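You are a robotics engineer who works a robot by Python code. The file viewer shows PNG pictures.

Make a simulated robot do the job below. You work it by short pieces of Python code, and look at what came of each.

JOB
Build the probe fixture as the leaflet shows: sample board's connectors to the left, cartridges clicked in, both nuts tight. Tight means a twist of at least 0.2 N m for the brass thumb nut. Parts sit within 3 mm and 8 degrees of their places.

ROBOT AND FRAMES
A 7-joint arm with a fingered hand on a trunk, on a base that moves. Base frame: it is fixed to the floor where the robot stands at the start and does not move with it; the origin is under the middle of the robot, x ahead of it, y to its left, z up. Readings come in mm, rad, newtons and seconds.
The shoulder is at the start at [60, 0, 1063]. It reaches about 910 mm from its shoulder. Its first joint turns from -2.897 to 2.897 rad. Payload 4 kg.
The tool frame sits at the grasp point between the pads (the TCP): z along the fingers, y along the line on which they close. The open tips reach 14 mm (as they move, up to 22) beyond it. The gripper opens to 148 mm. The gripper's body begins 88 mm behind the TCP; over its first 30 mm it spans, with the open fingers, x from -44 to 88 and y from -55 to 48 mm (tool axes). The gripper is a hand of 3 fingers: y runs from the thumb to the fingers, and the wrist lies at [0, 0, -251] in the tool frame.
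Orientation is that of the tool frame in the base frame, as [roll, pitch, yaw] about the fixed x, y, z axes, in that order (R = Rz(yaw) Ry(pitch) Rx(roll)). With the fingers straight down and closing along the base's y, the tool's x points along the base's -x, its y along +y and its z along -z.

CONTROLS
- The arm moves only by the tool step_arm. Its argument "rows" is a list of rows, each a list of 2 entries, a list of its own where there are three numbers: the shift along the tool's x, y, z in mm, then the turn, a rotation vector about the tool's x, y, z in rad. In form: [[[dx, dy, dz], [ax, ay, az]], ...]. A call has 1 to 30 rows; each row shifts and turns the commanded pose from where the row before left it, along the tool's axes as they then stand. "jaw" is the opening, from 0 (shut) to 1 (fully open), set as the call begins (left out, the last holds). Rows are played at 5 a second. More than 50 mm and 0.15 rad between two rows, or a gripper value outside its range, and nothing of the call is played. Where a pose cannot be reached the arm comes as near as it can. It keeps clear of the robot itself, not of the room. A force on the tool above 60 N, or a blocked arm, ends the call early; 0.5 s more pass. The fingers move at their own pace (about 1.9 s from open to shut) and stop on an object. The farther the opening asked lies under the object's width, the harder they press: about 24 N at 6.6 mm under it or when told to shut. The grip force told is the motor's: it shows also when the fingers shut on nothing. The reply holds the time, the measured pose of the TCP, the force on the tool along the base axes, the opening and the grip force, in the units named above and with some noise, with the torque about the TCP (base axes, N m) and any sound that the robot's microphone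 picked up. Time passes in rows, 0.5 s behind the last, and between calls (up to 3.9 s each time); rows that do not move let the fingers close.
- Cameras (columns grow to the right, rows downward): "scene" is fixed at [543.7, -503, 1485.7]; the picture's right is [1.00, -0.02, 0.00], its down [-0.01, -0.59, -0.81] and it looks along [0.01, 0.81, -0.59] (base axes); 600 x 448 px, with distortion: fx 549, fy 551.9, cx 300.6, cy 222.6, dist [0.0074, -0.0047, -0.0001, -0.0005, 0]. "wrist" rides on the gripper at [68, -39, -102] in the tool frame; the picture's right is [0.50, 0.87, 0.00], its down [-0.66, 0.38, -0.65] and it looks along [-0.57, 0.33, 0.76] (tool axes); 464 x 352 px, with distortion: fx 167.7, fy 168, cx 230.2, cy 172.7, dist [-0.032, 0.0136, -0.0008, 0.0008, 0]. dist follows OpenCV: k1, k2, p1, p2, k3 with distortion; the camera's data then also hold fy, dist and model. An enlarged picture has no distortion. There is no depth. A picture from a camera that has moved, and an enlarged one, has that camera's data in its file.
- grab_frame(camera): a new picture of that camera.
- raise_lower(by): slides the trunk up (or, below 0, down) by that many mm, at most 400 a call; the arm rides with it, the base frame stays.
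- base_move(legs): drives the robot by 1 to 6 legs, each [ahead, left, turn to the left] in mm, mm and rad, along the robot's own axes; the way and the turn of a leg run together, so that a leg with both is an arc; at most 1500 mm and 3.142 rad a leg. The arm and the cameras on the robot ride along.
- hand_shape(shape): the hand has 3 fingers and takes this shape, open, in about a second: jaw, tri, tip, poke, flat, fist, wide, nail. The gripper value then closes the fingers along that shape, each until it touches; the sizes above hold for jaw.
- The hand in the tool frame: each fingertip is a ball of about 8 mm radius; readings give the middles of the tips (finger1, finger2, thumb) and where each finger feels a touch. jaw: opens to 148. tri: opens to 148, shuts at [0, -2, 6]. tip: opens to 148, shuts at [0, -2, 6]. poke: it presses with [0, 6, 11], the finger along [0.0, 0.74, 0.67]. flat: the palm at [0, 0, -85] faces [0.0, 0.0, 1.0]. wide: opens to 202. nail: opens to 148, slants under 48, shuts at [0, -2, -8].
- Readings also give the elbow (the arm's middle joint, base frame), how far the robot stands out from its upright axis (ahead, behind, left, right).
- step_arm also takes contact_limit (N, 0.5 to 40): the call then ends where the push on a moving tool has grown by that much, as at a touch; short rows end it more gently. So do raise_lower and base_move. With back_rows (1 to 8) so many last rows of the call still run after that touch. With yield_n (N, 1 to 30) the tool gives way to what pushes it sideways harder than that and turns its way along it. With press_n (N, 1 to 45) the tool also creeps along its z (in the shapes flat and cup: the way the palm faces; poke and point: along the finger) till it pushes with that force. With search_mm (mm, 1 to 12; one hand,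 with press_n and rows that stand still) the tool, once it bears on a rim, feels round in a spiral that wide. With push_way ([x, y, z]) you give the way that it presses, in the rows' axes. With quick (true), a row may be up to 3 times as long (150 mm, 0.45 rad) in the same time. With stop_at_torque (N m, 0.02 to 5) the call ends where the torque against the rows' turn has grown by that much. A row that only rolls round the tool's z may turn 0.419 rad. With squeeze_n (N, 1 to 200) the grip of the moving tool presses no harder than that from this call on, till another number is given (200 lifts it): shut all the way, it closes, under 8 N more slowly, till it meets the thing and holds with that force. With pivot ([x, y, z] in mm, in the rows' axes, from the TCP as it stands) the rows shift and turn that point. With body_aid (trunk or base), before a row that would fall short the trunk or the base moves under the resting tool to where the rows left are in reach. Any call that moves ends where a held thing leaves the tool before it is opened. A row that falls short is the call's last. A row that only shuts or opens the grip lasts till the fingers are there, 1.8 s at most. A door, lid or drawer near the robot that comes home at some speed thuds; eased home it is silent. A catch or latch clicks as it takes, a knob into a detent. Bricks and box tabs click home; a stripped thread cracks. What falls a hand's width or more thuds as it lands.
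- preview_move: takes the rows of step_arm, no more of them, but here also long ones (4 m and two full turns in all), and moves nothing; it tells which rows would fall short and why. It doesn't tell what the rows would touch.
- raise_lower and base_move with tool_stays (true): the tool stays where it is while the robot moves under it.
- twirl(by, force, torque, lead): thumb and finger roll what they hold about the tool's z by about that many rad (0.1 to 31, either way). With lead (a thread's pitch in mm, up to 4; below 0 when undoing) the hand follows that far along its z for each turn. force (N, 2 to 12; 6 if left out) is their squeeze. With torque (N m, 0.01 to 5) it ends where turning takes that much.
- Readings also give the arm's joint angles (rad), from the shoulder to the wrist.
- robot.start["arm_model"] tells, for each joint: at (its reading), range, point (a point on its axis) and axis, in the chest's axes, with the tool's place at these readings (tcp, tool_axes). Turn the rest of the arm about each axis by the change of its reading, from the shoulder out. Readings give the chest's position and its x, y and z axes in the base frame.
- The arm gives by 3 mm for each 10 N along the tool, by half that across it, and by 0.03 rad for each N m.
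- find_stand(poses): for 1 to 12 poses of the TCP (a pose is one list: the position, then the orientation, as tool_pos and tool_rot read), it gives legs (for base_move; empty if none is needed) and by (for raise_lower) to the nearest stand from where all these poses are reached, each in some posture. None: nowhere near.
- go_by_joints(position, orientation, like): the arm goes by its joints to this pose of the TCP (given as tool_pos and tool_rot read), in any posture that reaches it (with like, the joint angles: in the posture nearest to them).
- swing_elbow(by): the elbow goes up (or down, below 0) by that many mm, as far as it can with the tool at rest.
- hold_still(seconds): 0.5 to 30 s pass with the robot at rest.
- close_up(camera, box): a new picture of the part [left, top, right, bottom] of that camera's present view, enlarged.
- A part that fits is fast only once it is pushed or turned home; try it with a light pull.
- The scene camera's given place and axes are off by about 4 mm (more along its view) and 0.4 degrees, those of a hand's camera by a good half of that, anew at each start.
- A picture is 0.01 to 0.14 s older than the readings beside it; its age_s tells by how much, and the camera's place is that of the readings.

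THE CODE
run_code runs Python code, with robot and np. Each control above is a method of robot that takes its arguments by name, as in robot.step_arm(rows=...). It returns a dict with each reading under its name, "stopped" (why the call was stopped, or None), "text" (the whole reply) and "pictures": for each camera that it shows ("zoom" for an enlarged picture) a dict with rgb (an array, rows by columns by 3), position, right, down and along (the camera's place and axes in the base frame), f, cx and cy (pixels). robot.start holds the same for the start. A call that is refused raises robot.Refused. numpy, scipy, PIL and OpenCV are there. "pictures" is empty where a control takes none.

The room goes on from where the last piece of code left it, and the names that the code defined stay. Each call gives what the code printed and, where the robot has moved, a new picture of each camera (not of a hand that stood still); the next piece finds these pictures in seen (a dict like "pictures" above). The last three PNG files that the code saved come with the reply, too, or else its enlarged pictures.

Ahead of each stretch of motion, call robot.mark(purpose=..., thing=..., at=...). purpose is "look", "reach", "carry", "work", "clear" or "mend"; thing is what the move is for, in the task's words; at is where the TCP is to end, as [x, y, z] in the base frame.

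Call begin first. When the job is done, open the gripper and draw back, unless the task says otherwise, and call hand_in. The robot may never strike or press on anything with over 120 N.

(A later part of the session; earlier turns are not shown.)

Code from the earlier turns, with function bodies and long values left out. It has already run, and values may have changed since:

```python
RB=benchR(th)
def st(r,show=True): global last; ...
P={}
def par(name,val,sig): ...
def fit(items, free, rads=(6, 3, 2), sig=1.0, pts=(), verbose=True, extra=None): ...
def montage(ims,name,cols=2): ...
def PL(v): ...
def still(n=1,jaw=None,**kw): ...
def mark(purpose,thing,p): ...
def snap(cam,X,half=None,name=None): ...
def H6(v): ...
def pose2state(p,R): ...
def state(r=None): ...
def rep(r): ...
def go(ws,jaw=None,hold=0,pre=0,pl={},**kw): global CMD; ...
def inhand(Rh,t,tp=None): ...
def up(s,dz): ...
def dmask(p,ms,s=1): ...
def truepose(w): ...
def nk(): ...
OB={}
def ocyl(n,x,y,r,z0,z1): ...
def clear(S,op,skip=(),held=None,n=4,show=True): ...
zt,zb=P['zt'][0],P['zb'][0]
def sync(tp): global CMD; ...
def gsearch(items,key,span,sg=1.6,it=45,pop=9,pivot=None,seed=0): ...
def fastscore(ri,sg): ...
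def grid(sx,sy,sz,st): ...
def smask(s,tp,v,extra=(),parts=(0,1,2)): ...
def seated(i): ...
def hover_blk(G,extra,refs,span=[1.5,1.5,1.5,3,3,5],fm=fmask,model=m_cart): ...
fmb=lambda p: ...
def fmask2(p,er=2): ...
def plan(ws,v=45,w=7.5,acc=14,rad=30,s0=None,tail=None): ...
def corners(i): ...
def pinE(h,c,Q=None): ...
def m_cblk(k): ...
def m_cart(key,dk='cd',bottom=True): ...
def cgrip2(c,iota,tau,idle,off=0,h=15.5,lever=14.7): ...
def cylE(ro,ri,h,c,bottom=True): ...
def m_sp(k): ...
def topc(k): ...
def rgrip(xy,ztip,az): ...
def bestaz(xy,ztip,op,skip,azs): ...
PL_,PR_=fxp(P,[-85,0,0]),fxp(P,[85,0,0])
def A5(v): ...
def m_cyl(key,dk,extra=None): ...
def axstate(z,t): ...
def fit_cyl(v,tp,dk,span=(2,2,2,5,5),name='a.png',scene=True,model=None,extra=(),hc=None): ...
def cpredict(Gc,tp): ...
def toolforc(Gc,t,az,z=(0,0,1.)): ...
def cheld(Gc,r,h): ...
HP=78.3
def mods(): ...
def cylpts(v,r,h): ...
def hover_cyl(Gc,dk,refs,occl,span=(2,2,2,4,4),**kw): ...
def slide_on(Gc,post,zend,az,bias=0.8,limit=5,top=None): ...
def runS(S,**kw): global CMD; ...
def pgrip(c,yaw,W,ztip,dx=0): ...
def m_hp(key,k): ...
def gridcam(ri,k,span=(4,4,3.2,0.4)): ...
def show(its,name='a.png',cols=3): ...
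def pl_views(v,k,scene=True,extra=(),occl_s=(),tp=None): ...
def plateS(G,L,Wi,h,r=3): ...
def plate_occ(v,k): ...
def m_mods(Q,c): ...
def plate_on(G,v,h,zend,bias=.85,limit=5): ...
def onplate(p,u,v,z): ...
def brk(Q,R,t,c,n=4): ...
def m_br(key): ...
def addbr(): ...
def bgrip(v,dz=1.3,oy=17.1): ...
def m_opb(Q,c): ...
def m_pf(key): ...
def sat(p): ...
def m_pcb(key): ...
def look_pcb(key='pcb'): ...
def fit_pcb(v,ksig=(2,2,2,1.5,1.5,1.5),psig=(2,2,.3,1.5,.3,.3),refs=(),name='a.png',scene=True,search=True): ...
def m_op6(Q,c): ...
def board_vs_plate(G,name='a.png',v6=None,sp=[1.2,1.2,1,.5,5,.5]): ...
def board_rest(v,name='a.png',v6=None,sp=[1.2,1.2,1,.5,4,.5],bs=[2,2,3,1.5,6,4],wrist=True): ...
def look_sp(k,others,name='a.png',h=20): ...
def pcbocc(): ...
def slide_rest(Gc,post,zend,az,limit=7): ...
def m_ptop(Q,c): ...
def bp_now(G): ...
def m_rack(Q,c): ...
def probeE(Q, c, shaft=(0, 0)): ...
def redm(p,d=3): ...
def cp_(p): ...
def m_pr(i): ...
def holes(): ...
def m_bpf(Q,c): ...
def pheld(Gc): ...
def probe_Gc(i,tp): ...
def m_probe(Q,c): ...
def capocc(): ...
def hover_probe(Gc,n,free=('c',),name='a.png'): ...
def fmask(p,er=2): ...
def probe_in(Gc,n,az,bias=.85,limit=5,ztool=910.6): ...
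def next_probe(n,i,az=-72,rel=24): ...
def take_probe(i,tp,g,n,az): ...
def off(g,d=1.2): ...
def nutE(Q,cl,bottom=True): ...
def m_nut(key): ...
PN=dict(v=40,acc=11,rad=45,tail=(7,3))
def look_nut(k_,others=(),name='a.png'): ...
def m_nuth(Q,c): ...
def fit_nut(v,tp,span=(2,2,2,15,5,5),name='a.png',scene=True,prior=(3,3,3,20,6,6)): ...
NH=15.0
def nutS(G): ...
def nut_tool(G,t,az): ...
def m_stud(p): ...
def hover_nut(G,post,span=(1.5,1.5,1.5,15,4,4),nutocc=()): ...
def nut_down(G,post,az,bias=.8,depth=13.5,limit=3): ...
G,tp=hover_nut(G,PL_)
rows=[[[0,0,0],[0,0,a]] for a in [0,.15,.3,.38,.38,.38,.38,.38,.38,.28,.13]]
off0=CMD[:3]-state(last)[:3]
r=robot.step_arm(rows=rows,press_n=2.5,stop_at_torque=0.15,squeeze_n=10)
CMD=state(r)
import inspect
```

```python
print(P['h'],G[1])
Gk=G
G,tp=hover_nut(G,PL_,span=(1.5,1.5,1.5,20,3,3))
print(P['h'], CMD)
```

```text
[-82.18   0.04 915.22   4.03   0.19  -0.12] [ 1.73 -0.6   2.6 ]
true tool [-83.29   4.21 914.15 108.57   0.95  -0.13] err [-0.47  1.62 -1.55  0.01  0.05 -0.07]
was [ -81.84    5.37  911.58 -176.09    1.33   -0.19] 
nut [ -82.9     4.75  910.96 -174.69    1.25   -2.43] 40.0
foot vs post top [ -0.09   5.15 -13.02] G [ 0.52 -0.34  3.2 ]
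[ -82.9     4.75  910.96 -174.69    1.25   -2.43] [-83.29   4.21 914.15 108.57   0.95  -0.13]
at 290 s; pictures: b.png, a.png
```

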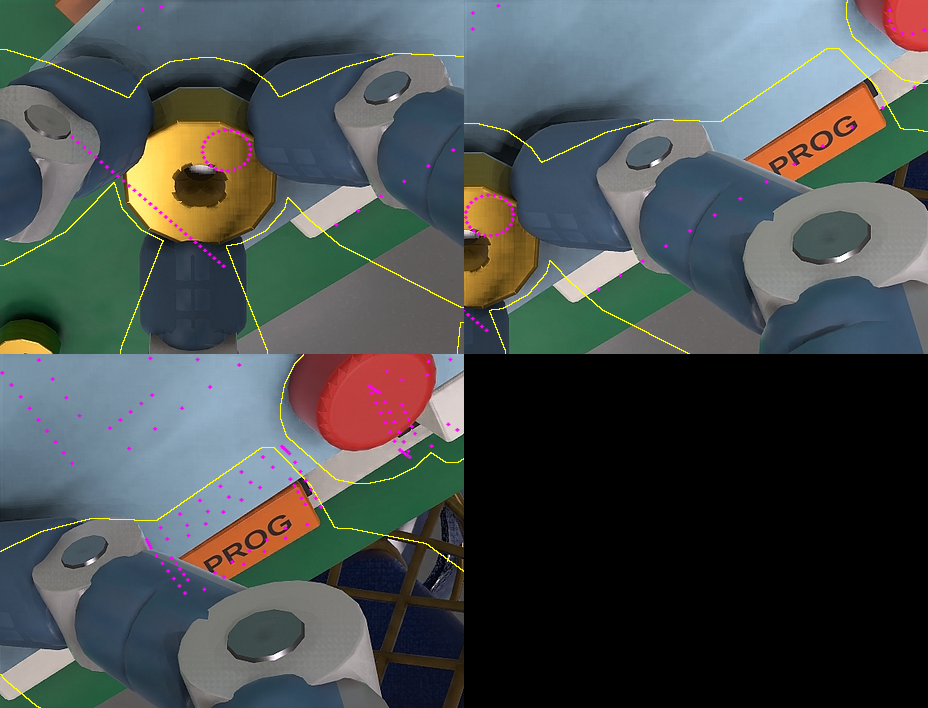

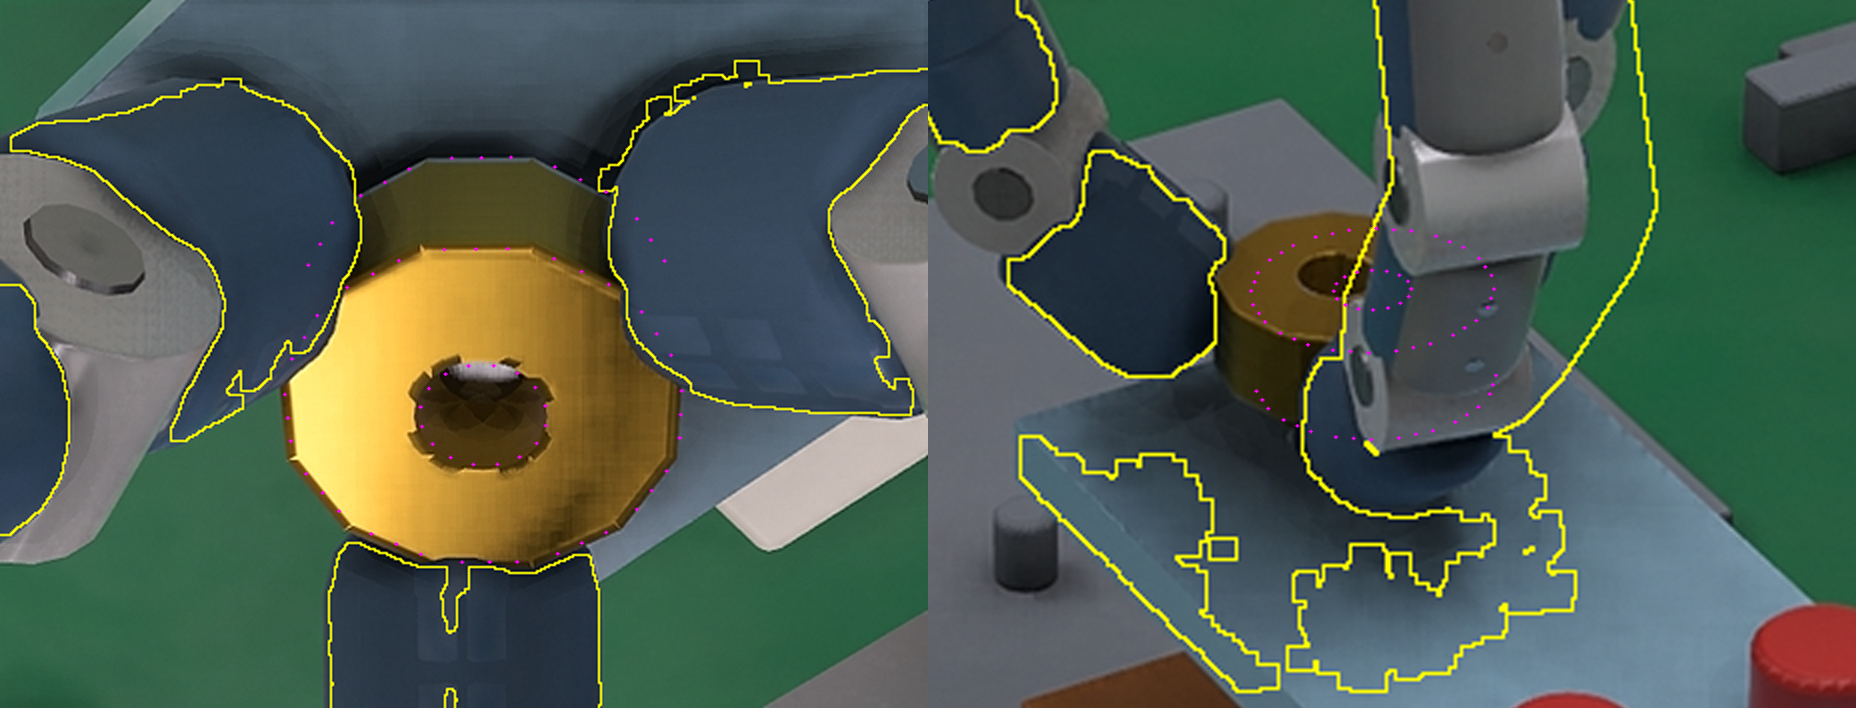

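```python
G=Gk
CMD=state(last).copy(); print(CMD)
im=snap('scene',np.r_[PL_[:2],912],half=28)
def scene_nutz(post,z0,yaw0,name='a.png',mask=True):
    im=snap('scene',np.r_[post[:2],z0-4],half=30)
    m=fmask(im,0) if mask else im
    par('h',np.r_[post[:2],z0,yaw0,0,0],(.15,.15,3,20,.2,.2))
    its=[(m,m_nuth)]
    sc=gsearch(its,'h',[.1,.1,3,15,.1,.1],it=40,pop=8);fit(its,['h'],rads=(2.5,2),verbose=False)
    print(P['h'],sc);montage([dmask(m,[m_nuth],2)],name)
scene_nutz(PL_,914,4)
```

```text
[-82.83   2.6  915.7  108.56   0.9   -0.06]
[-82.18  -0.06 914.48   5.84  -0.01  -0.07] 26.342691221617397
at 290 s; pictures: none, as the robot has not moved
```

View /tmp/a.png

```text
The path /tmp/a.png does not exist. Please provide a valid path.
```

```python
import os
print(os.getcwd())
im=snap('scene',np.r_[PL_[:2],910],half=30)
a=dmask(im,[m_nuth],2)
print(a.shape)
from PIL import Image
Image.fromarray(a).save('c.png')
```

```text
/workdir/runs/start0
(894, 1200, 3)
at 290 s; pictures: c.png
```

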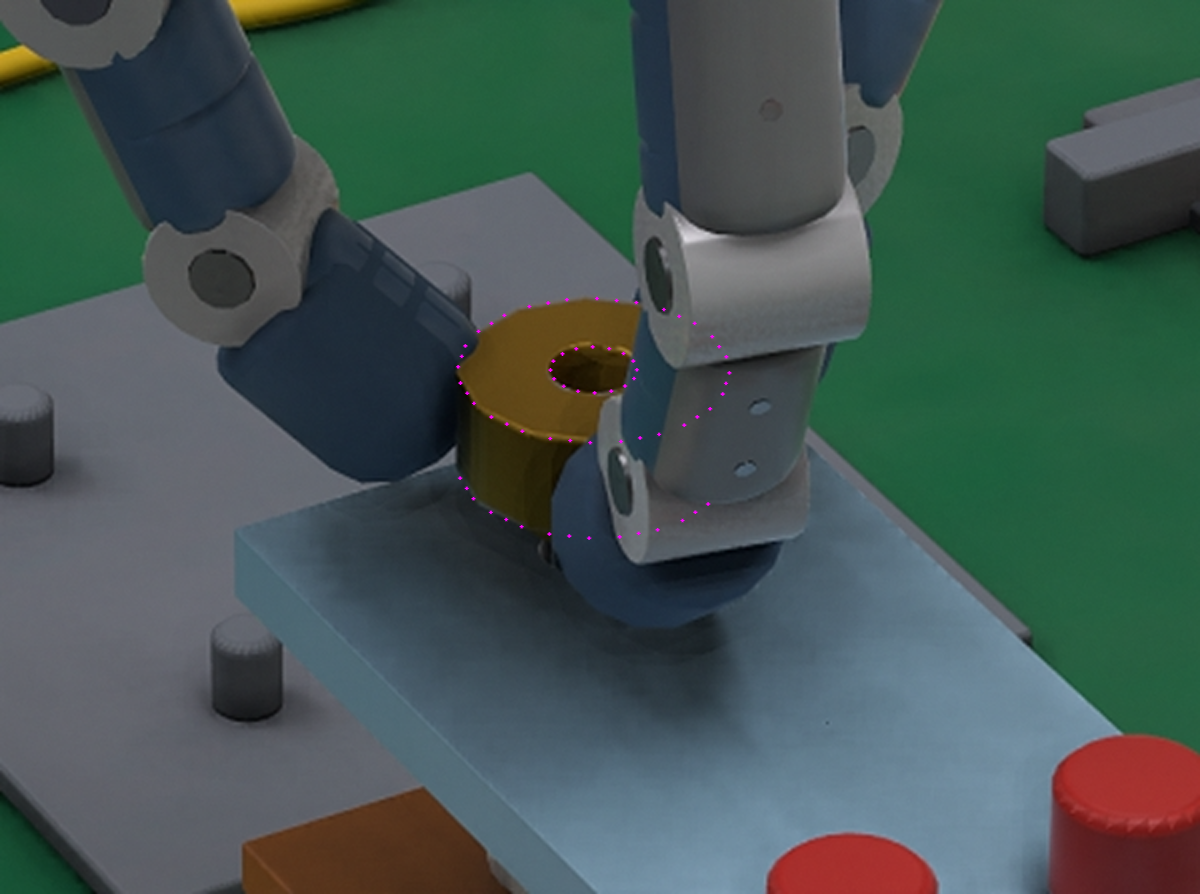

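```python
mark('work','left brass thumb nut',np.r_[PL_[:2],912.2])
r=robot.twirl(by=9,force=6,torque=0.2,lead=1.25)
rep(r);print(r['text'])
```

```text
t 325.1 state [-84.99   1.15 913.6  132.34   0.88   0.19] err [-2.16 -1.44 -2.1  23.78 -0.02  0.25] F [-0.57  0.2   0.8 ] stopped: None
   mean force: [-0.05, -0.21, -0.32] | ft_torque: [-0.03, 0.03, 0.0] | gripper_width: 28.8 | grip_force: 0.1 | fingertips: [[20.0, 11.6, 6.1], [-20.0, 10.9, 6.1], [-0.3, -23.3, 5.5]] | joint angles: [-1.079, 0.489, -0.97, 2.065, 0.546, 0.846, 2.197] | fingers rolled: 9.006 | strokes: 4
time: 325.1
tool_pos: [554.9, 415.6, 913.6]
tool_rot: [-3.128, -0.008, -0.331]
wrist_force: [-0.1, 0.6, 0.8]
mean force: [-0.05, -0.21, -0.32]
ft_torque: [-0.03, 0.03, 0.0]
gripper_width: 28.8
grip_force: 0.1
shape: tip
fingertips: [[20.0, 11.6, 6.1], [-20.0, 10.9, 6.1], [-0.3, -23.3, 5.5]]
joint angles: [-1.079, 0.489, -0.97, 2.065, 0.546, 0.846, 2.197]
elbow: [303.8, 315.4, 1350.2]
trunk travel left (down, up): [-499.0, 91.0]
robot x, y, heading: [226.2, 110.6, 0.502]
stands out: [541.0, 341.0, 343.0, 321.0]
chest position: [223.0, 109.7, 1065.8]
chest axes: [[0.8762, 0.482, 0.0], [-0.482, 0.8762, -0.0001], [0.0, 0.0001, 1.0]]
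fingers rolled: 9.006
strokes: 4
at 325 s; pictures: scene, wrist
```

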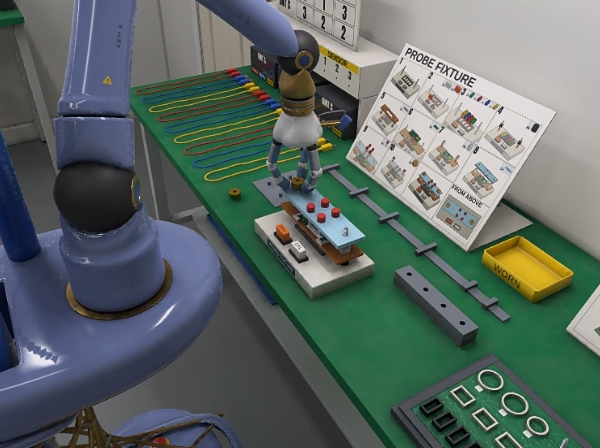

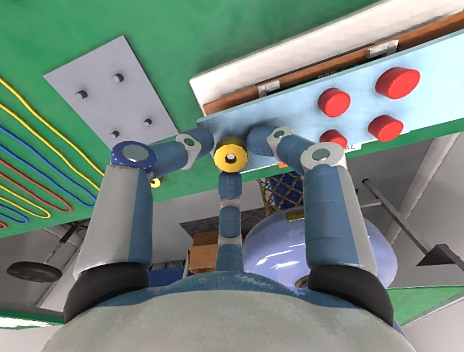

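```python
CMD=state(last).copy()
scene_nutz(PL_,912.7,4+np.degrees(-9)%30)
print(P['h'])
imw=snap('wrist',np.r_[PL_[:2],909],half=40)
ims=snap('scene',np.r_[PL_[:2],909],half=30)
montage([dmask(imw,[m_nuth],2),dmask(ims,[m_nuth],2)[100:804]],'c.png')
```

```text
[-82.18  -0.06 912.77  33.46  -0.    -0.05] 40.4663021226109
[-82.18  -0.06 912.77  33.46  -0.    -0.05]
at 325 s; pictures: none, as the robot has not moved
```

```python
a=dmask(imw,[m_nuth],2);b=dmask(ims,[m_nuth],2)[100:804]
Image.fromarray(np.hstack([a,b])).save('d.png')
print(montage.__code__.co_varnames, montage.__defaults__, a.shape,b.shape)
```

```text
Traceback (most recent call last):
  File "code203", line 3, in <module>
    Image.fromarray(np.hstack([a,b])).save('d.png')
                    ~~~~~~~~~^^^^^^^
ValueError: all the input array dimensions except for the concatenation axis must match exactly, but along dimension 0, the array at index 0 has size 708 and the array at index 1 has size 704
at 325 s; pictures: none, as the robot has not moved
```

```python
a=dmask(imw,[m_nuth],2);b=dmask(ims,[m_nuth],2)[100:808]
Image.fromarray(np.hstack([a,b])).save('d.png')
```

```text
at 325 s; pictures: none, as the robot has not moved
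```

```python
Image.fromarray(np.hstack([a,b[:,136:1064]])).save('d.png')
print(state(last))
```

```text
[-84.99   1.15 913.6  132.34   0.88   0.19]
at 325 s; pictures: d.png
```

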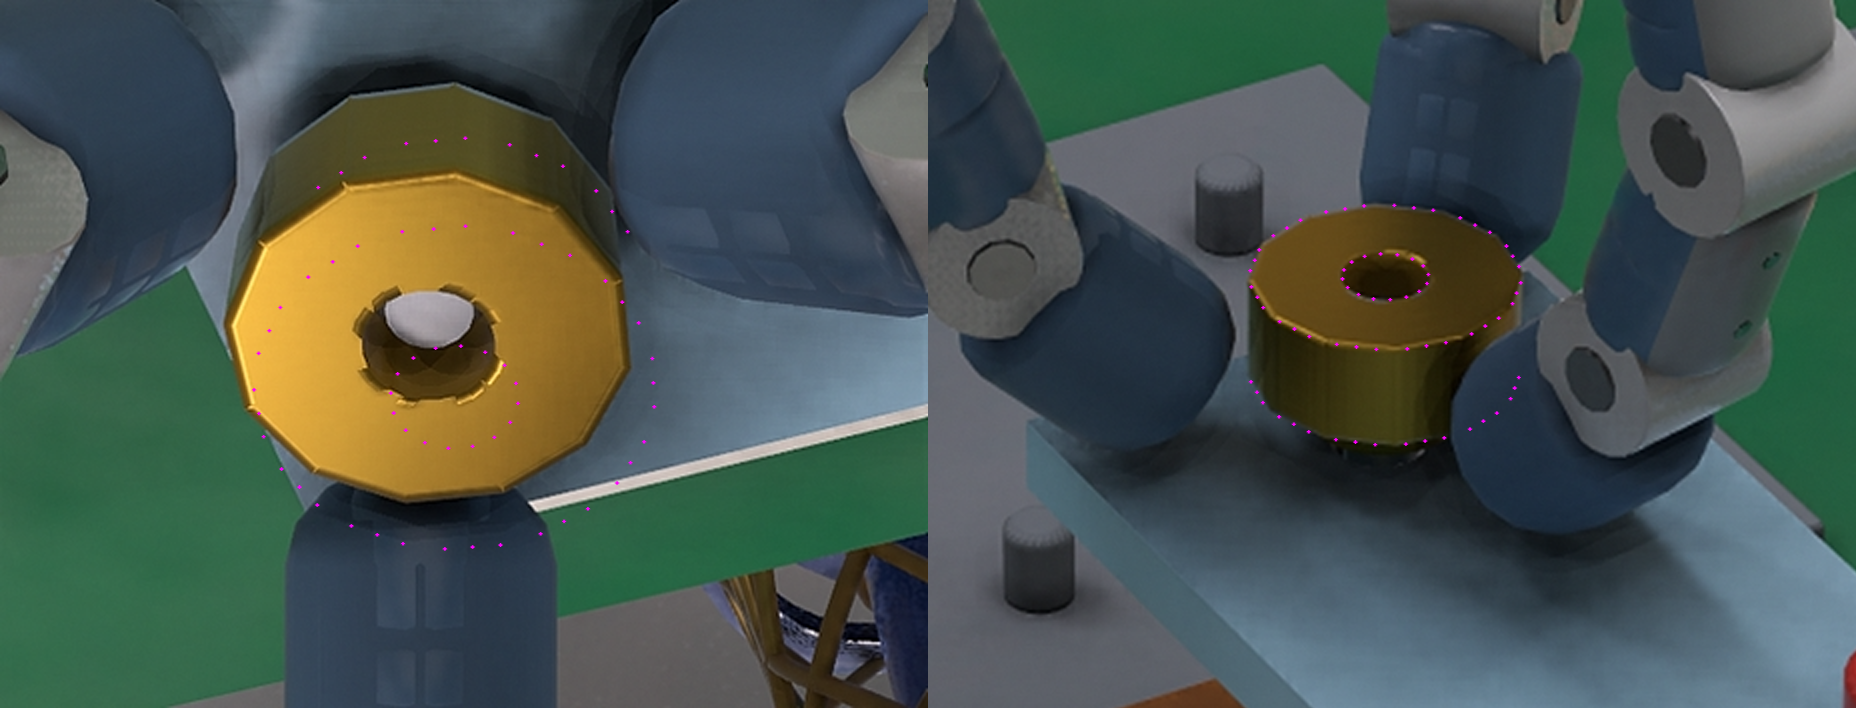

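```python
def at_post(post,name='b.png'):
    v=P['h'].copy();Rb_,tb=PL(P['bp']);sg=np.sign(post[0])
    k=nk();par(k,np.zeros(6),[3,3,3,1.5,1.5,1.5])
    q=snap('wrist',v[:3]-[0,0,4],half=40);ri=[(fmask(q,0),m_nuth)]
    D=grid(5,5,3,0.4);sc=fastscore(ri,2.5)(D)-0.03*(D*D).sum(1);d=D[sc.argmax()]
    P[k][:3]=RB@d
    fit(ri,[k],rads=(4,2.5),verbose=False)
    Image.fromarray(dmask(ri[0][0],[m_nuth],2)).save(name)
    tp=truepose(ri[0][0]);g=inhand(*H6(P['h']),tp)
    print('true tool',pose2state(*tp),'reading',state(last),'G',g[1]);return tp,g
tp,g=at_post(PL_)
```

```text
true tool [-82.95  -1.45 914.98 132.43   0.97   0.37] reading [-84.99   1.15 913.6  132.34   0.88   0.19] G [ 1.49 -0.47  2.24]
at 325 s; pictures: b.png
```

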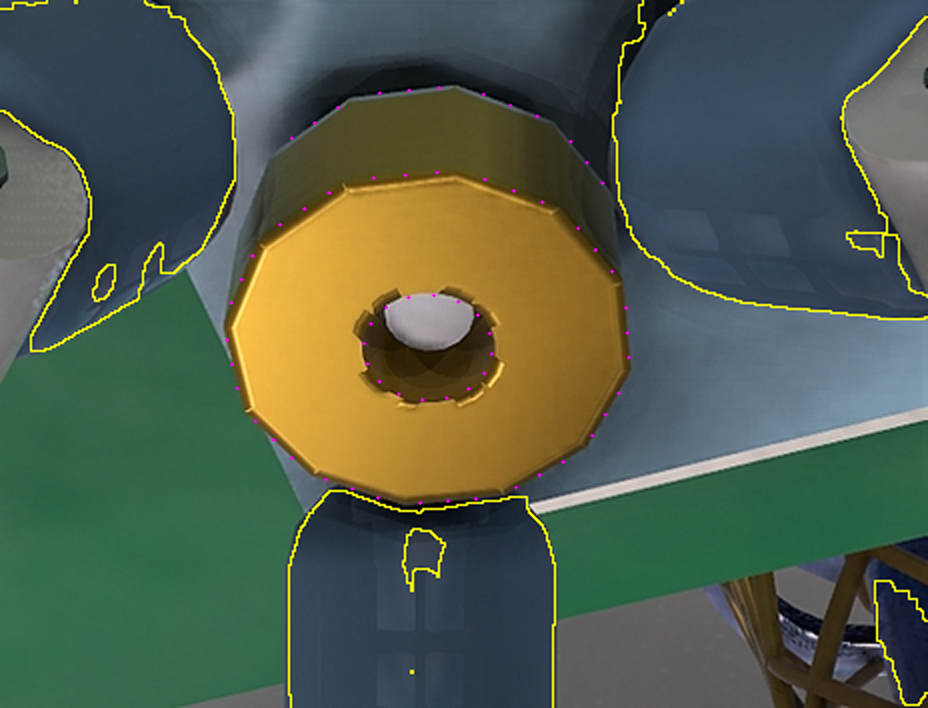

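```python
mark('work','left brass thumb nut',np.r_[PL_[:2],911.6])
r=robot.twirl(by=22,force=8,torque=0.28,lead=1.25)
rep(r);print(r['text'])
CMD=state(last).copy()
```

```text
t 400.1 state [-83.77   3.79 908.5  181.78   1.38  -0.28] err [ 1.22  2.64 -5.1  49.44  0.5  -0.46] F [-1.17  0.98  0.5 ] stopped: the twist at the wrist rose to the torque asked for
   mean force: [0.61, 0.3, 0.45] | ft_torque: [0.01, 0.0, 0.02] | gripper_width: 28.5 | grip_force: 0.0 | fingertips: [[17.7, 7.1, 4.8], [-18.2, 13.6, 5.0], [0.0, -18.8, 4.0]] | joint angles: [-0.735, 0.367, -0.525, 2.068, 0.251, 0.747, 1.599] | fingers rolled: 15.778 | strokes: 8 | stopped: the twist at the wrist rose to the torque asked for
time: 400.1
tool_pos: [557.8, 415.8, 908.5]
tool_rot: [3.136, -0.024, 0.532]
wrist_force: [0.3, 1.5, 0.5]
mean force: [0.61, 0.3, 0.45]
ft_torque: [0.01, 0.0, 0.02]
gripper_width: 28.5
grip_force: 0.0
shape: tip
fingertips: [[17.7, 7.1, 4.8], [-18.2, 13.6, 5.0], [0.0, -18.8, 4.0]]
joint angles: [-0.735, 0.367, -0.525, 2.068, 0.251, 0.747, 1.599]
elbow: [341.0, 274.3, 1365.4]
trunk travel left (down, up): [-499.0, 91.0]
robot x, y, heading: [226.2, 110.6, 0.502]
stands out: [530.0, 341.0, 343.0, 321.0]
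chest position: [223.0, 109.7, 1065.8]
chest axes: [[0.8761, 0.482, -0.0001], [-0.482, 0.8761, -0.0001], [0.0, 0.0001, 1.0]]
fingers rolled: 15.778
strokes: 8
stopped: the twist at the wrist rose to the torque asked for
at 400 s; pictures: scene, wrist
```

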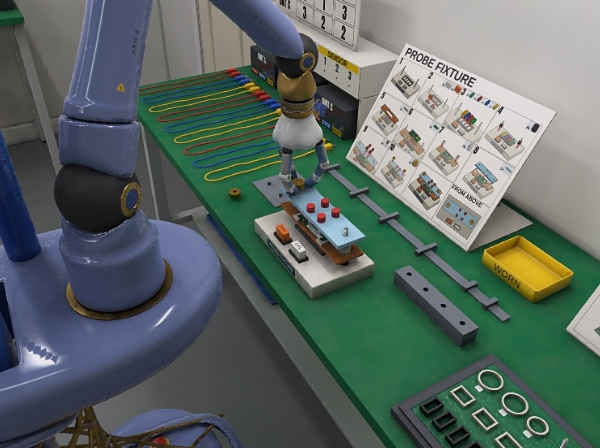

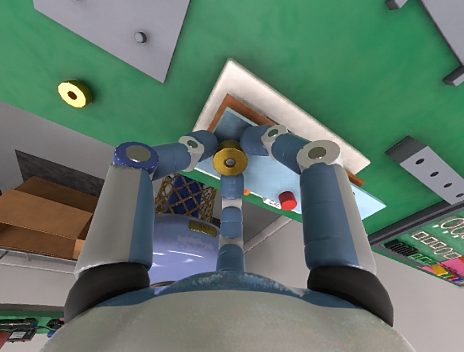

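```python
def scene_nutz(post,z0,yaw0,name='a.png',mask=True):
    im=snap('scene',np.r_[post[:2],z0-4],half=30)
    m=fmask(im,0) if mask else im
    par('h',np.r_[post[:2],z0,yaw0,0,0],(.15,.15,3,20,.2,.2))
    its=[(m,m_nuth)]
    sc=gsearch(its,'h',[.1,.1,3,15,.1,.1],it=40,pop=8);fit(its,['h'],rads=(2.5,2),verbose=False)
    print(P['h'],sc);Image.fromarray(dmask(im,[m_nuth],2)).save(name)
scene_nutz(PL_,909.6,(33.46-np.degrees(15.778))%30)
tp,g=at_post(PL_)
```

```text
[-82.21  -0.12 909.92  20.42  -0.07  -0.05] 36.147411729898735
true tool [-82.29   0.24 909.89 181.72   1.23  -0.2 ] reading [-83.77   3.79 908.5  181.78   1.38  -0.28] G [-0.36  0.07 -0.04]
at 400 s; pictures: a.png, b.png
```

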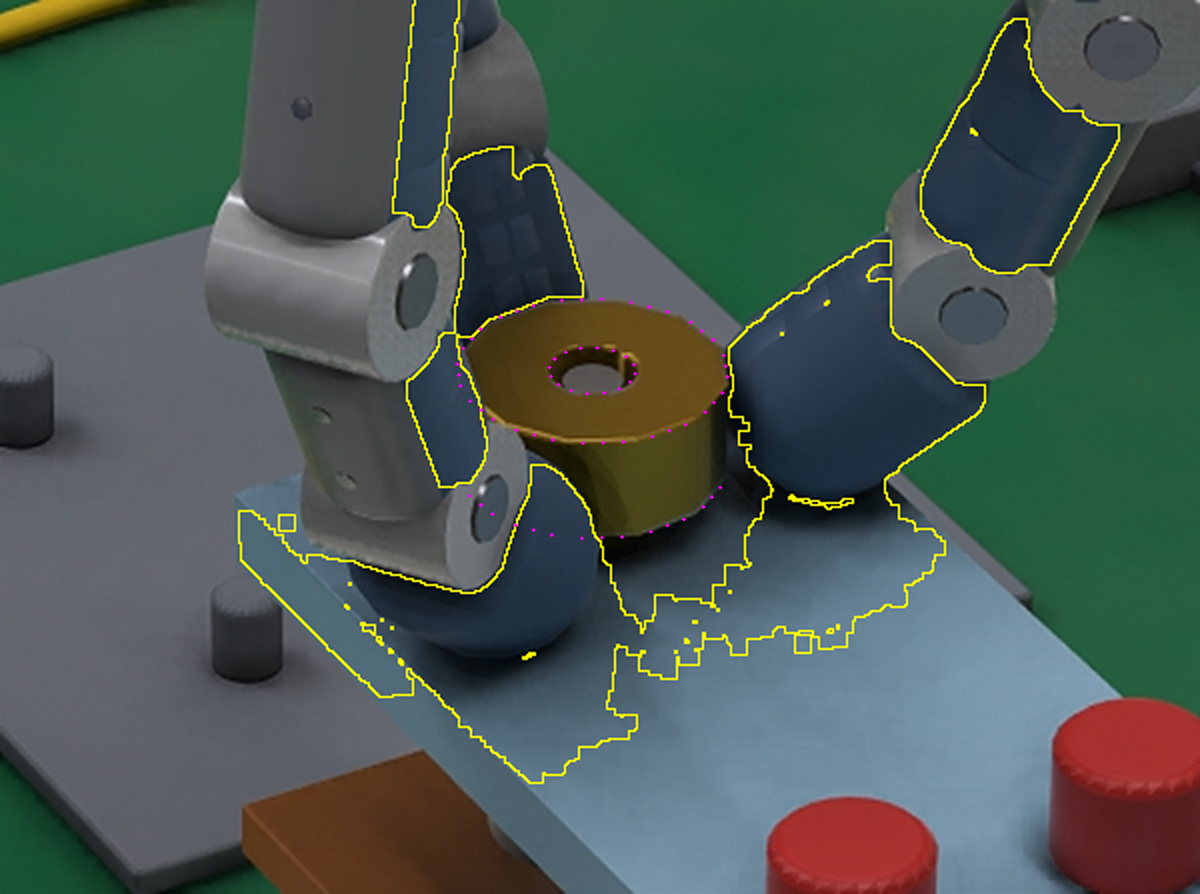

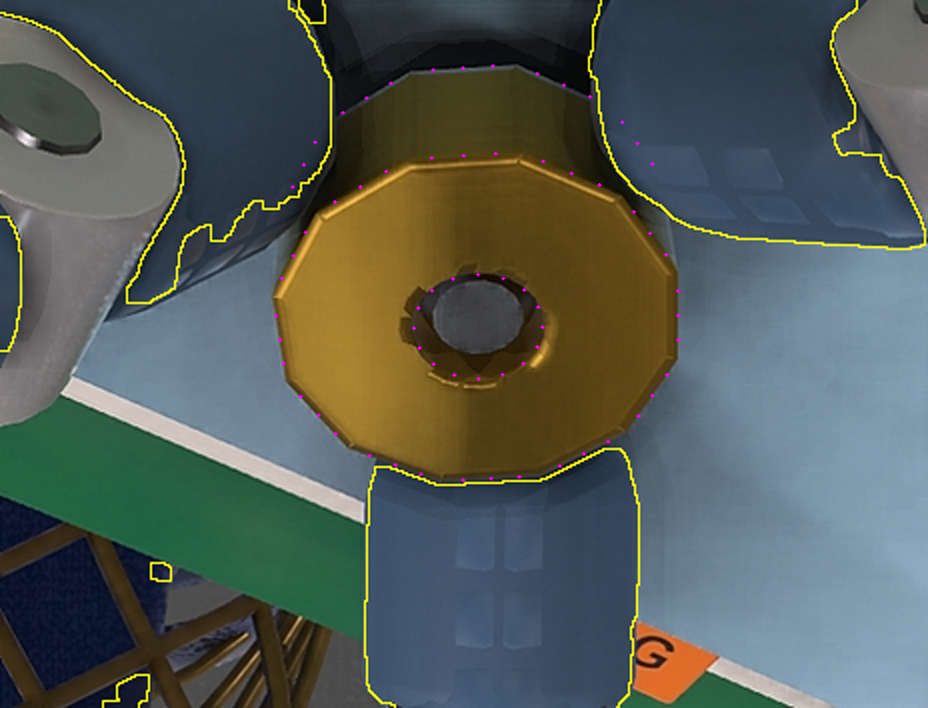

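```python
mark('work','left brass thumb nut',np.r_[PL_[:2],912.8])
d=np.array(g[1])-np.array([1.15,-0.55,3.0]);print(d)
r=robot.step_arm(rows=[[list(d*0.5),[0,0,0]],[list(d*0.5),[0,0,0]],[[0,0,0],[0,0,0]],[[0,0,0],[0,0,0]],[[0,0,0],[0,0,0]]])
rep(r);CMD=state(last).copy()
tp,g=at_post(PL_)
print(r['text'])
```

```text
[-1.51  0.62 -3.04]
t 401.3 state [-84.73   0.79 911.9  181.78   1.21  -0.28] err [-0.96 -3.01  3.4   0.   -0.17 -0.01] F [-0.6   2.04  0.4 ] stopped: None
   mean force: [1.23, 0.9, -0.08] | ft_torque: [-0.01, 0.02, 0.0] | gripper_width: 27.0 | grip_force: 0.1 | fingertips: [[19.8, 7.3, 6.4], [-18.6, 12.1, 5.1], [-0.4, -20.0, 6.0]] | touch: [[12.7, 5.8, 6.7], -, -] | joint angles: [-0.742, 0.354, -0.529, 2.075, 0.243, 0.75, 1.606] | joints allow a turn about the tool's z of: [2.094, -5.76]
true tool [-81.79  -2.05 912.84 181.73   1.39  -0.31] reading [-84.73   0.79 911.9  181.78   1.21  -0.28] G [ 1.87 -0.39  2.97]
time: 401.3
tool_pos: [554.7, 415.2, 911.9]
tool_rot: [3.136, -0.021, 0.532]
wrist_force: [1.5, 1.5, 0.4]
mean force: [1.23, 0.9, -0.08]
ft_torque: [-0.01, 0.02, 0.0]
gripper_width: 27.0
grip_force: 0.1
shape: tip
fingertips: [[19.8, 7.3, 6.4], [-18.6, 12.1, 5.1], [-0.4, -20.0, 6.0]]
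touch: [[12.7, 5.8, 6.7], -, -]
joint angles: [-0.742, 0.354, -0.529, 2.075, 0.243, 0.75, 1.606]
elbow: [341.3, 270.5, 1370.4]
joints allow a turn about the tool's z of: [2.094, -5.76]
trunk travel left (down, up): [-499.0, 91.0]
robot x, y, heading: [226.2, 110.6, 0.502]
stands out: [527.0, 341.0, 343.0, 321.0]
chest position: [223.1, 109.8, 1065.8]
chest axes: [[0.8762, 0.482, -0.0002], [-0.482, 0.8762, -0.0001], [0.0001, 0.0002, 1.0]]
at 401 s; pictures: scene, wrist, b.png
```

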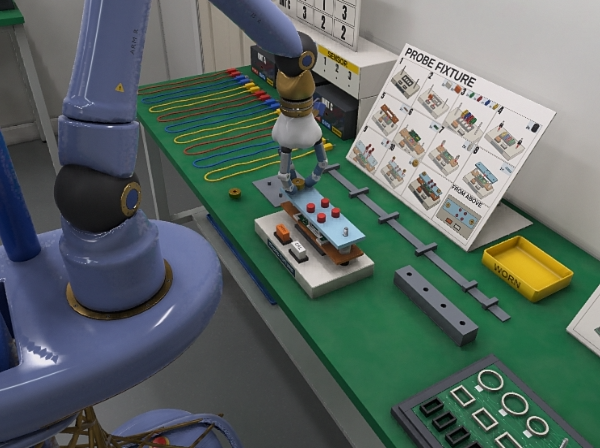

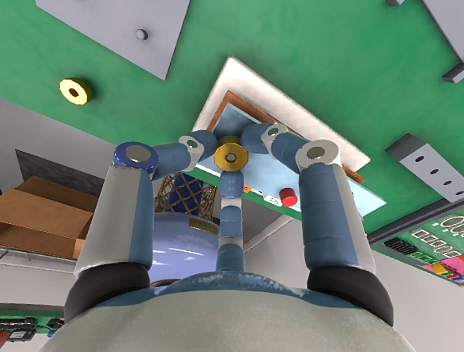

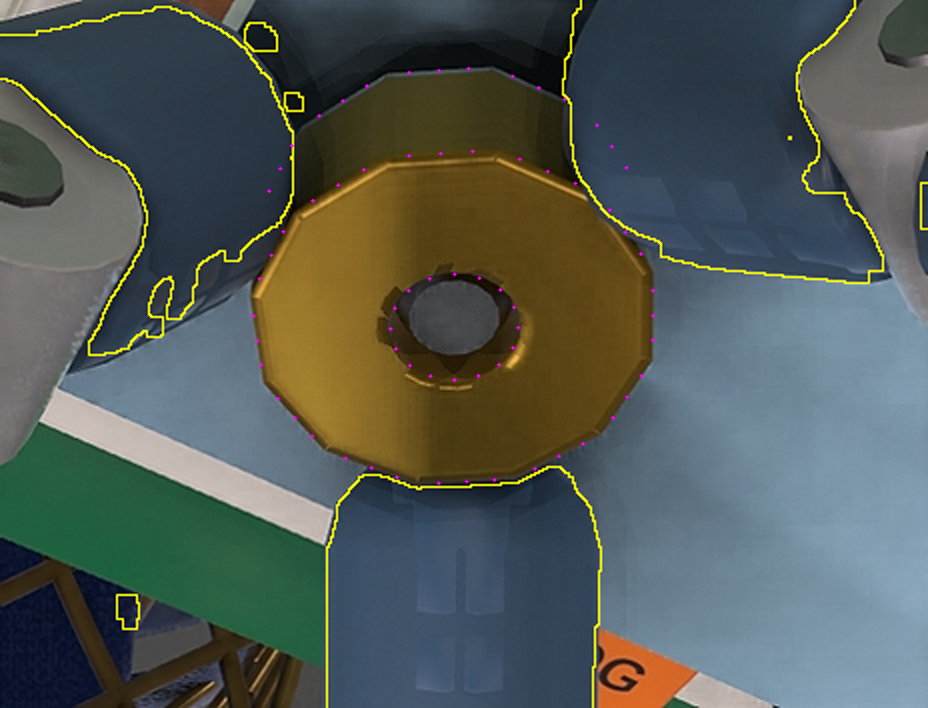

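```python
Z=[[0,0,0],[0,0,0]]
r=robot.step_arm(rows=[Z]*4,jaw=0,squeeze_n=20);rep(r)
r=robot.step_arm(rows=[[[0,0,0.01],[0,0,0.06]]]*25,stop_at_torque=0.28);rep(r);print(r['text'])
CMD=state(last).copy()
```

```text
t 402.4 state [-83.95   0.13 911.1  181.78   1.21  -0.28] err [ 0.78 -0.66 -0.8   0.    0.    0.  ] F [-0.98  1.33  0.2 ] stopped: None
   mean force: [1.04, 1.74, 0.29] | ft_torque: [0.02, 0.03, -0.02] | gripper_width: 21.5 | grip_force: 20.0 | fingertips: [[18.2, 7.4, 5.5], [-13.8, 8.8, 4.8], [-0.4, -17.8, 4.7]] | touch: [[14.0, 7.0, 5.2], [-10.4, 6.0, 5.2], [-0.4, -11.8, 4.9]] | joint angles: [-0.74, 0.354, -0.529, 2.075, 0.244, 0.749, 1.602] | joints allow a turn about the tool's z of: [2.094, -5.76]
t 405.3 state [-86.13   0.53 911.1  158.58   1.24  -0.14] err [ -1.4   -0.26  -0.8  -23.2    0.02   0.14] F [-1.62 -0.25  0.2 ] stopped: stopped in row 8: the torque grew by the amount asked; the commanded pose is now the measured one
   ft_torque: [0.0, -0.06, 0.18] | gripper_width: 21.3 | grip_force: 20.0 | fingertips: [[20.1, 5.9, 5.1], [-15.0, 4.1, 4.4], [-0.1, -15.1, 5.0]] | touch: [[14.9, 4.1, 4.9], [-10.1, 3.6, 4.8], [2.0, -11.1, 4.7]] | joint angles: [-0.812, 0.372, -0.609, 2.075, 0.298, 0.759, 1.963] | joints allow a turn about the tool's z of: [1.745, -6.283] | stopped in row 8: the torque grew by the amount asked; the commanded pose is now the measured one
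time: 405.3
tool_pos: [553.8, 416.3, 911.1]
tool_rot: [-3.136, -0.021, 0.127]
wrist_force: [-1.0, 1.3, 0.2]
ft_torque: [0.0, -0.06, 0.18]
gripper_width: 21.3
grip_force: 20.0
shape: tip
fingertips: [[20.1, 5.9, 5.1], [-15.0, 4.1, 4.4], [-0.1, -15.1, 5.0]]
touch: [[14.9, 4.1, 4.9], [-10.1, 3.6, 4.8], [2.0, -11.1, 4.7]]
joint angles: [-0.812, 0.372, -0.609, 2.075, 0.298, 0.759, 1.963]
elbow: [335.7, 281.5, 1366.7]
joints allow a turn about the tool's z of: [1.745, -6.283]
trunk travel left (down, up): [-499.0, 91.0]
robot x, y, heading: [226.3, 110.6, 0.502]
stands out: [541.0, 341.0, 343.0, 321.0]
chest position: [222.9, 110.0, 1065.9]
chest axes: [[0.8763, 0.4818, 0.0], [-0.4818, 0.8763, -0.0004], [-0.0002, 0.0004, 1.0]]
stopped in row 8: the torque grew by the amount asked; the commanded pose is now the measured one
at 405 s; pictures: scene, wrist
```

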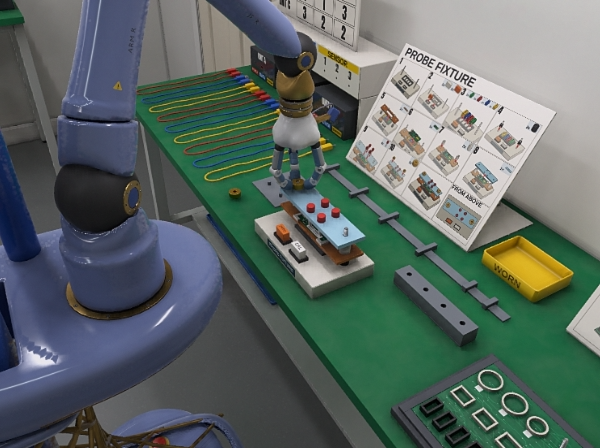

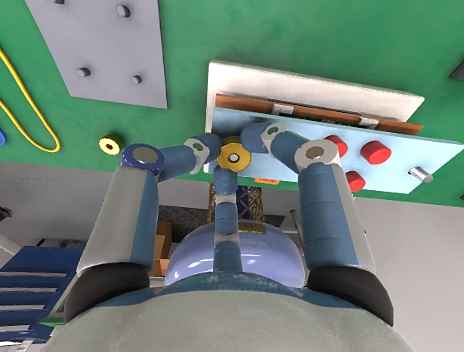

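```python
print('before',P['h'])
scene_nutz(PL_,909.9,15)
tp,g=at_post(PL_)
print(P['h'])
for i in range(6):
    q=robot.grab_frame(camera='scene'); print(q.get('ft_torque'),end=' ')
```

```text
before [-82.21  -0.12 909.92  20.42  -0.07  -0.05]
[-82.19  -0.08 909.94  19.27  -0.03  -0.05] 31.817772292203344
true tool [-84.49  -2.96 911.88 158.77   1.15  -0.06] reading [-86.13   0.53 911.1  158.58   1.24  -0.14] G [3.47 1.12 2.  ]
[-82.19  -0.08 909.94  19.27  -0.03  -0.05]
None None None None None None
at 405 s; pictures: a.png, b.png
```

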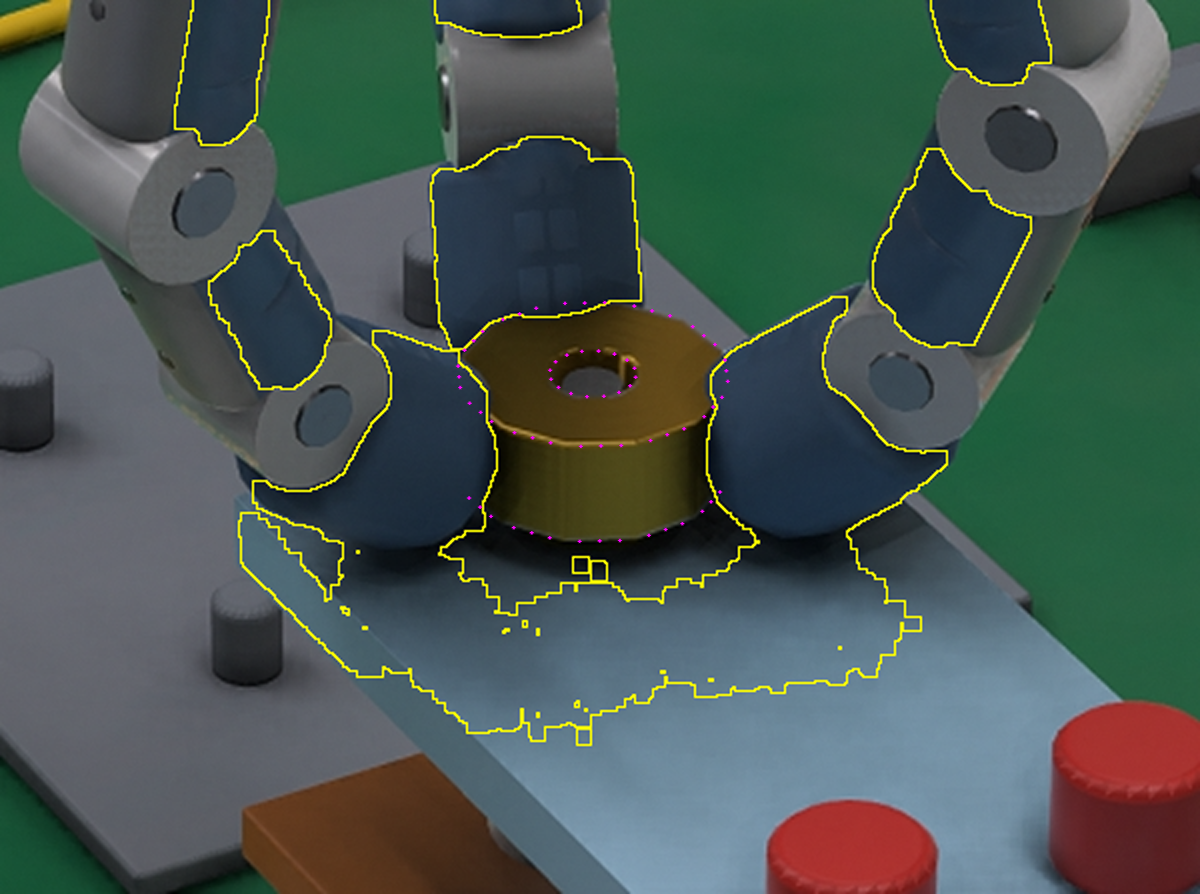

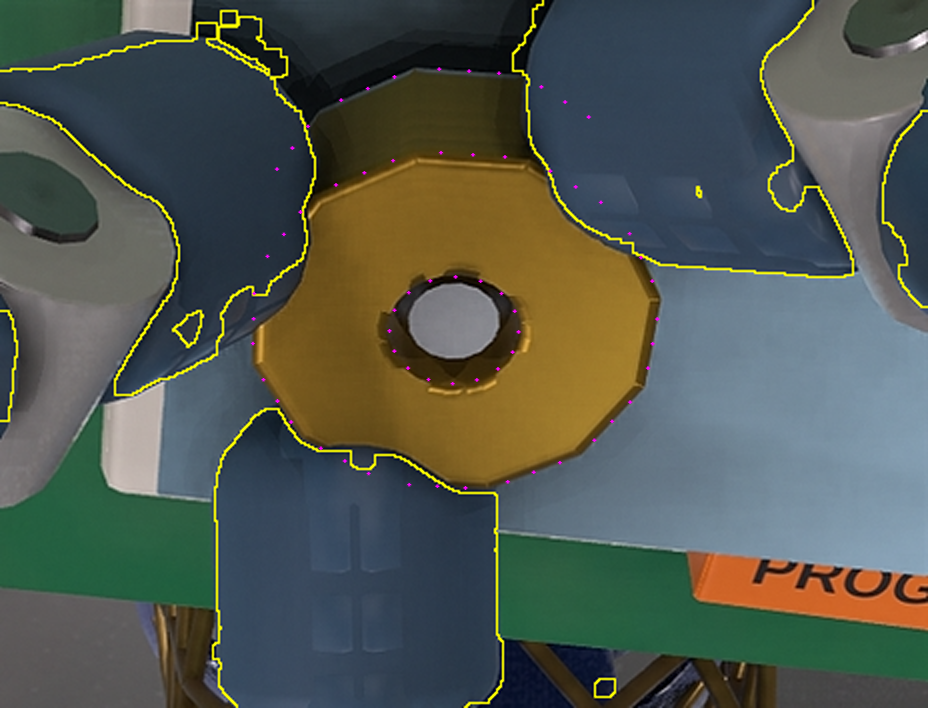

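```python
print(P['nz'],zt,P['n1p'],list(OB))
ocyl('nL',*PL_[:2],13.6,894.4,910.0)
CMD=pose2state(*tp);CMD[3]-=360;print(CMD)
gN=rgrip(P['n1p'],P['nz'][0]-4,-90.5);print(gN)
w1=CMD.copy();w1[2]+=30;w1[4:]=gN[4:]
w2=np.r_[-150,-30,945,-150,gN[4:]]
w3=up(gN,70)
ws=[w1,w2,w3,up(gN,2.8)]
S=plan(ws,s0=CMD,**PN);print(len(S),PN);print(np.round(S,1))
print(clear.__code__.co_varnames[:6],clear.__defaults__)
_=clear(S,42)
```

```text
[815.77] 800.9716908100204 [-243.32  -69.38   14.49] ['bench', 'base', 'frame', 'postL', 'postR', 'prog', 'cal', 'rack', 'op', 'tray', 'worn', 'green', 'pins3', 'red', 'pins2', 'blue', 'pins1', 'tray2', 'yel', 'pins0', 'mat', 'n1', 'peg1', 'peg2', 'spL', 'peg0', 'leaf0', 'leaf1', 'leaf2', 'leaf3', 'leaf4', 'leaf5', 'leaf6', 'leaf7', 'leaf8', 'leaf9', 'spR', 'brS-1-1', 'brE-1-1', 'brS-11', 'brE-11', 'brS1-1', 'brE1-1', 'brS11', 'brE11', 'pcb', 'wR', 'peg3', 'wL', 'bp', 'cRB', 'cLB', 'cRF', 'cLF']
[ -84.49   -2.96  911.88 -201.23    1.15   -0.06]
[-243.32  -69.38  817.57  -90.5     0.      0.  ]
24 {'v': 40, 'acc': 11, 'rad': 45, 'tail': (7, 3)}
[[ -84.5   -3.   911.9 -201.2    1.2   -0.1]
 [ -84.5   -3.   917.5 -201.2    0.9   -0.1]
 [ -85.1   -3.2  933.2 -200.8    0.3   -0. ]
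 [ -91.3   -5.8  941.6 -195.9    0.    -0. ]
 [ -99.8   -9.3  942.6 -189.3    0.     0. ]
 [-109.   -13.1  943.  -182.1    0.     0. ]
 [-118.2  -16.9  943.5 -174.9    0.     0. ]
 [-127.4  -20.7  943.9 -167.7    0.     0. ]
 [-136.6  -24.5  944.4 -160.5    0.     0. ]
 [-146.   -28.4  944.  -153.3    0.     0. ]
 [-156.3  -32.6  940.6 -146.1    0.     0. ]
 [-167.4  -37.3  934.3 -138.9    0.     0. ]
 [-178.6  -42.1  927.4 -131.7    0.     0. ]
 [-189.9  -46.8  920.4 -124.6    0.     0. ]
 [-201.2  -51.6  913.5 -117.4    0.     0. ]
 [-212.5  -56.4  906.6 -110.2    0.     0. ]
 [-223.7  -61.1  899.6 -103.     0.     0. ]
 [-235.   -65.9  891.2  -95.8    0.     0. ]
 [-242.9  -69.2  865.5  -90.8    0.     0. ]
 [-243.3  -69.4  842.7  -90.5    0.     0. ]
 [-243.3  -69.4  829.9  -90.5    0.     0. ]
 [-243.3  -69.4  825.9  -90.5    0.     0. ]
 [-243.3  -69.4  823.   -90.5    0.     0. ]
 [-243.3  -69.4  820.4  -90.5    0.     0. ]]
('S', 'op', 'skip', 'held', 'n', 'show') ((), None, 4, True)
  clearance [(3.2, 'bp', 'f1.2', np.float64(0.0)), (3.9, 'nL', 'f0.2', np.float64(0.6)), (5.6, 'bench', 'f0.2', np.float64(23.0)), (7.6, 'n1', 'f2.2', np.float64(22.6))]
at 405 s; pictures: none, as the robot has not moved
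```

```python
mark('clear','left brass thumb nut',w1[:3])
r=still(1,jaw=42)
mark('reach','second brass thumb nut',gN[:3])
r=go(ws,jaw=42,pl=PN,contact_limit=None) if False else go(ws,jaw=42,pl=PN)
tp=look_nut('n1',())
```

```text
t 406.7 state [ -84.34    0.46  910.9  -201.59    1.15   -0.05] err [ 0.15  3.42 -0.98 -0.36  0.    0.01] F [0.38 0.48 1.5 ] stopped: None
   mean force: [-0.83, 0.78, 0.48] | ft_torque: [0.01, -0.02, -0.01] | gripper_width: 42.8 | grip_force: 0.0 | fingertips: [[25.4, 14.0, 5.9], [-24.5, 13.4, 6.1], [0.0, -29.1, 6.3]] | joint angles: [-0.81, 0.372, -0.611, 2.075, 0.298, 0.759, 1.965] | joints allow a turn about the tool's z of: [1.745, -6.283]
t 411.6 state [-245.23  -63.31  819.3   -91.01   -0.09    0.12] err [-1.91  6.07 -1.07 -0.51 -0.09  0.12] F [-0.22 -1.02 -0.4 ] stopped: None
   ft_torque: [0.0, 0.04, -0.01] | gripper_width: 42.2 | grip_force: 0.0 | fingertips: [[25.4, 15.7, 5.9], [-24.5, 13.4, 6.1], [0.0, -29.1, 6.3]] | joint angles: [-0.787, 0.572, -0.096, 2.026, 0.105, 0.55, 0.637] | joints allow a turn about the tool's z of: [3.142, -4.712]
true tool [-242.83  -64.34  819.8   -91.11   -0.19    0.08] err [ 0.48  5.04 -0.58 -0.61 -0.19  0.08]
at 412 s; pictures: scene, wrist, a.png
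```

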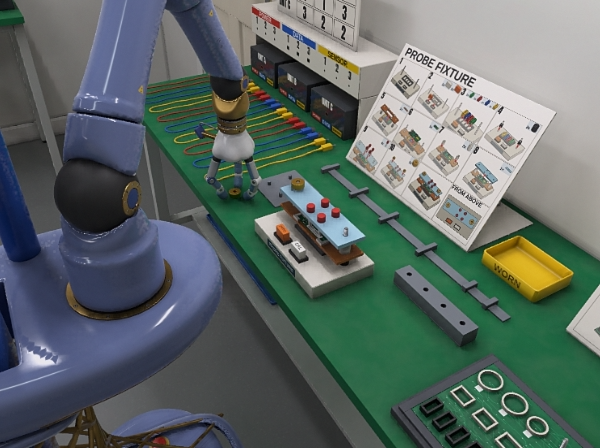

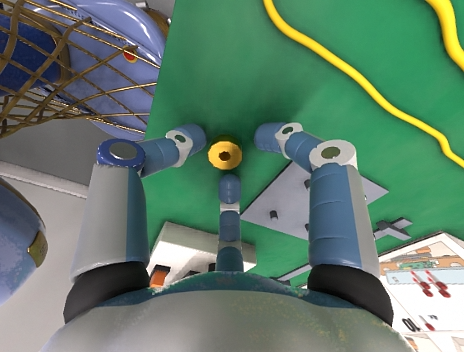

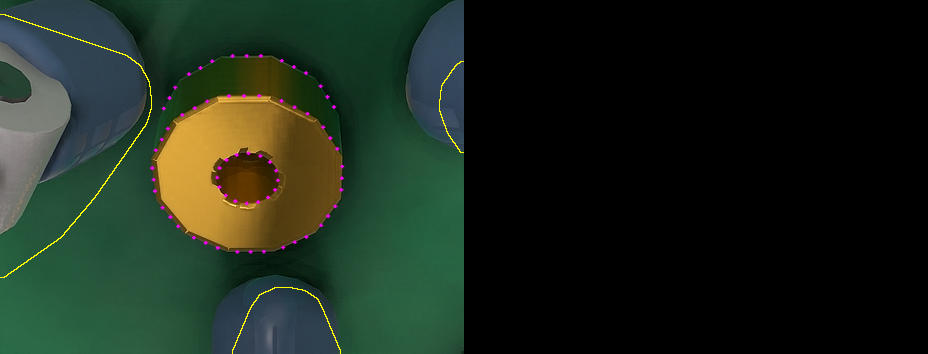

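```python
sync(tp);g2=off(gN,1.0);print(CMD,g2)
r=go([g2],jaw=0,squeeze_n=7,hold=5,pl=dict(v=3,w=2,acc=6))
tp=look_nut('n1',(),name='b.png')
G=fit_nut(np.r_[P['n1p'][:2],P['nz'][0],P['n1p'][2],0,0],tp)
print(G[1])
```

```text
[-242.83  -64.34  819.8   -91.11   -0.19    0.08] [-242.45  -68.89  817.57  -90.5     0.      0.  ]
t 413.4 state [-241.94  -68.54  817.7   -90.61    0.32   -0.23] err [ 0.51  0.35  0.13 -0.11  0.32 -0.23] F [-0.7  -0.65  1.1 ] stopped: None
   mean force: [-0.1, 0.39, 0.3] | ft_torque: [0.02, -0.01, 0.04] | gripper_width: 21.4 | grip_force: 4.7 | fingertips: [[16.2, 9.5, 6.0], [-16.8, 10.2, 6.2], [0.4, -18.1, 6.2]] | touch: [[11.4, 5.5, 5.2], [-12.1, 5.5, 6.1], [-1.4, -13.7, 5.9]] | joint angles: [-0.803, 0.569, -0.101, 2.044, 0.096, 0.531, 0.646] | joints allow a turn about the tool's z of: [3.142, -4.712]
true tool [-243.5   -68.28  817.47  -90.5     0.3    -0.13] err [-1.06  0.61 -0.11  0.    0.3  -0.13]
was [-243.32  -69.38  815.77   14.49    0.      0.  ] 
nut [-242.87  -69.2   815.     15.5    -0.04   -0.33] 72.4
[-0.63 -0.93  2.46]
at 413 s; pictures: scene, wrist, b.png, a.png
```

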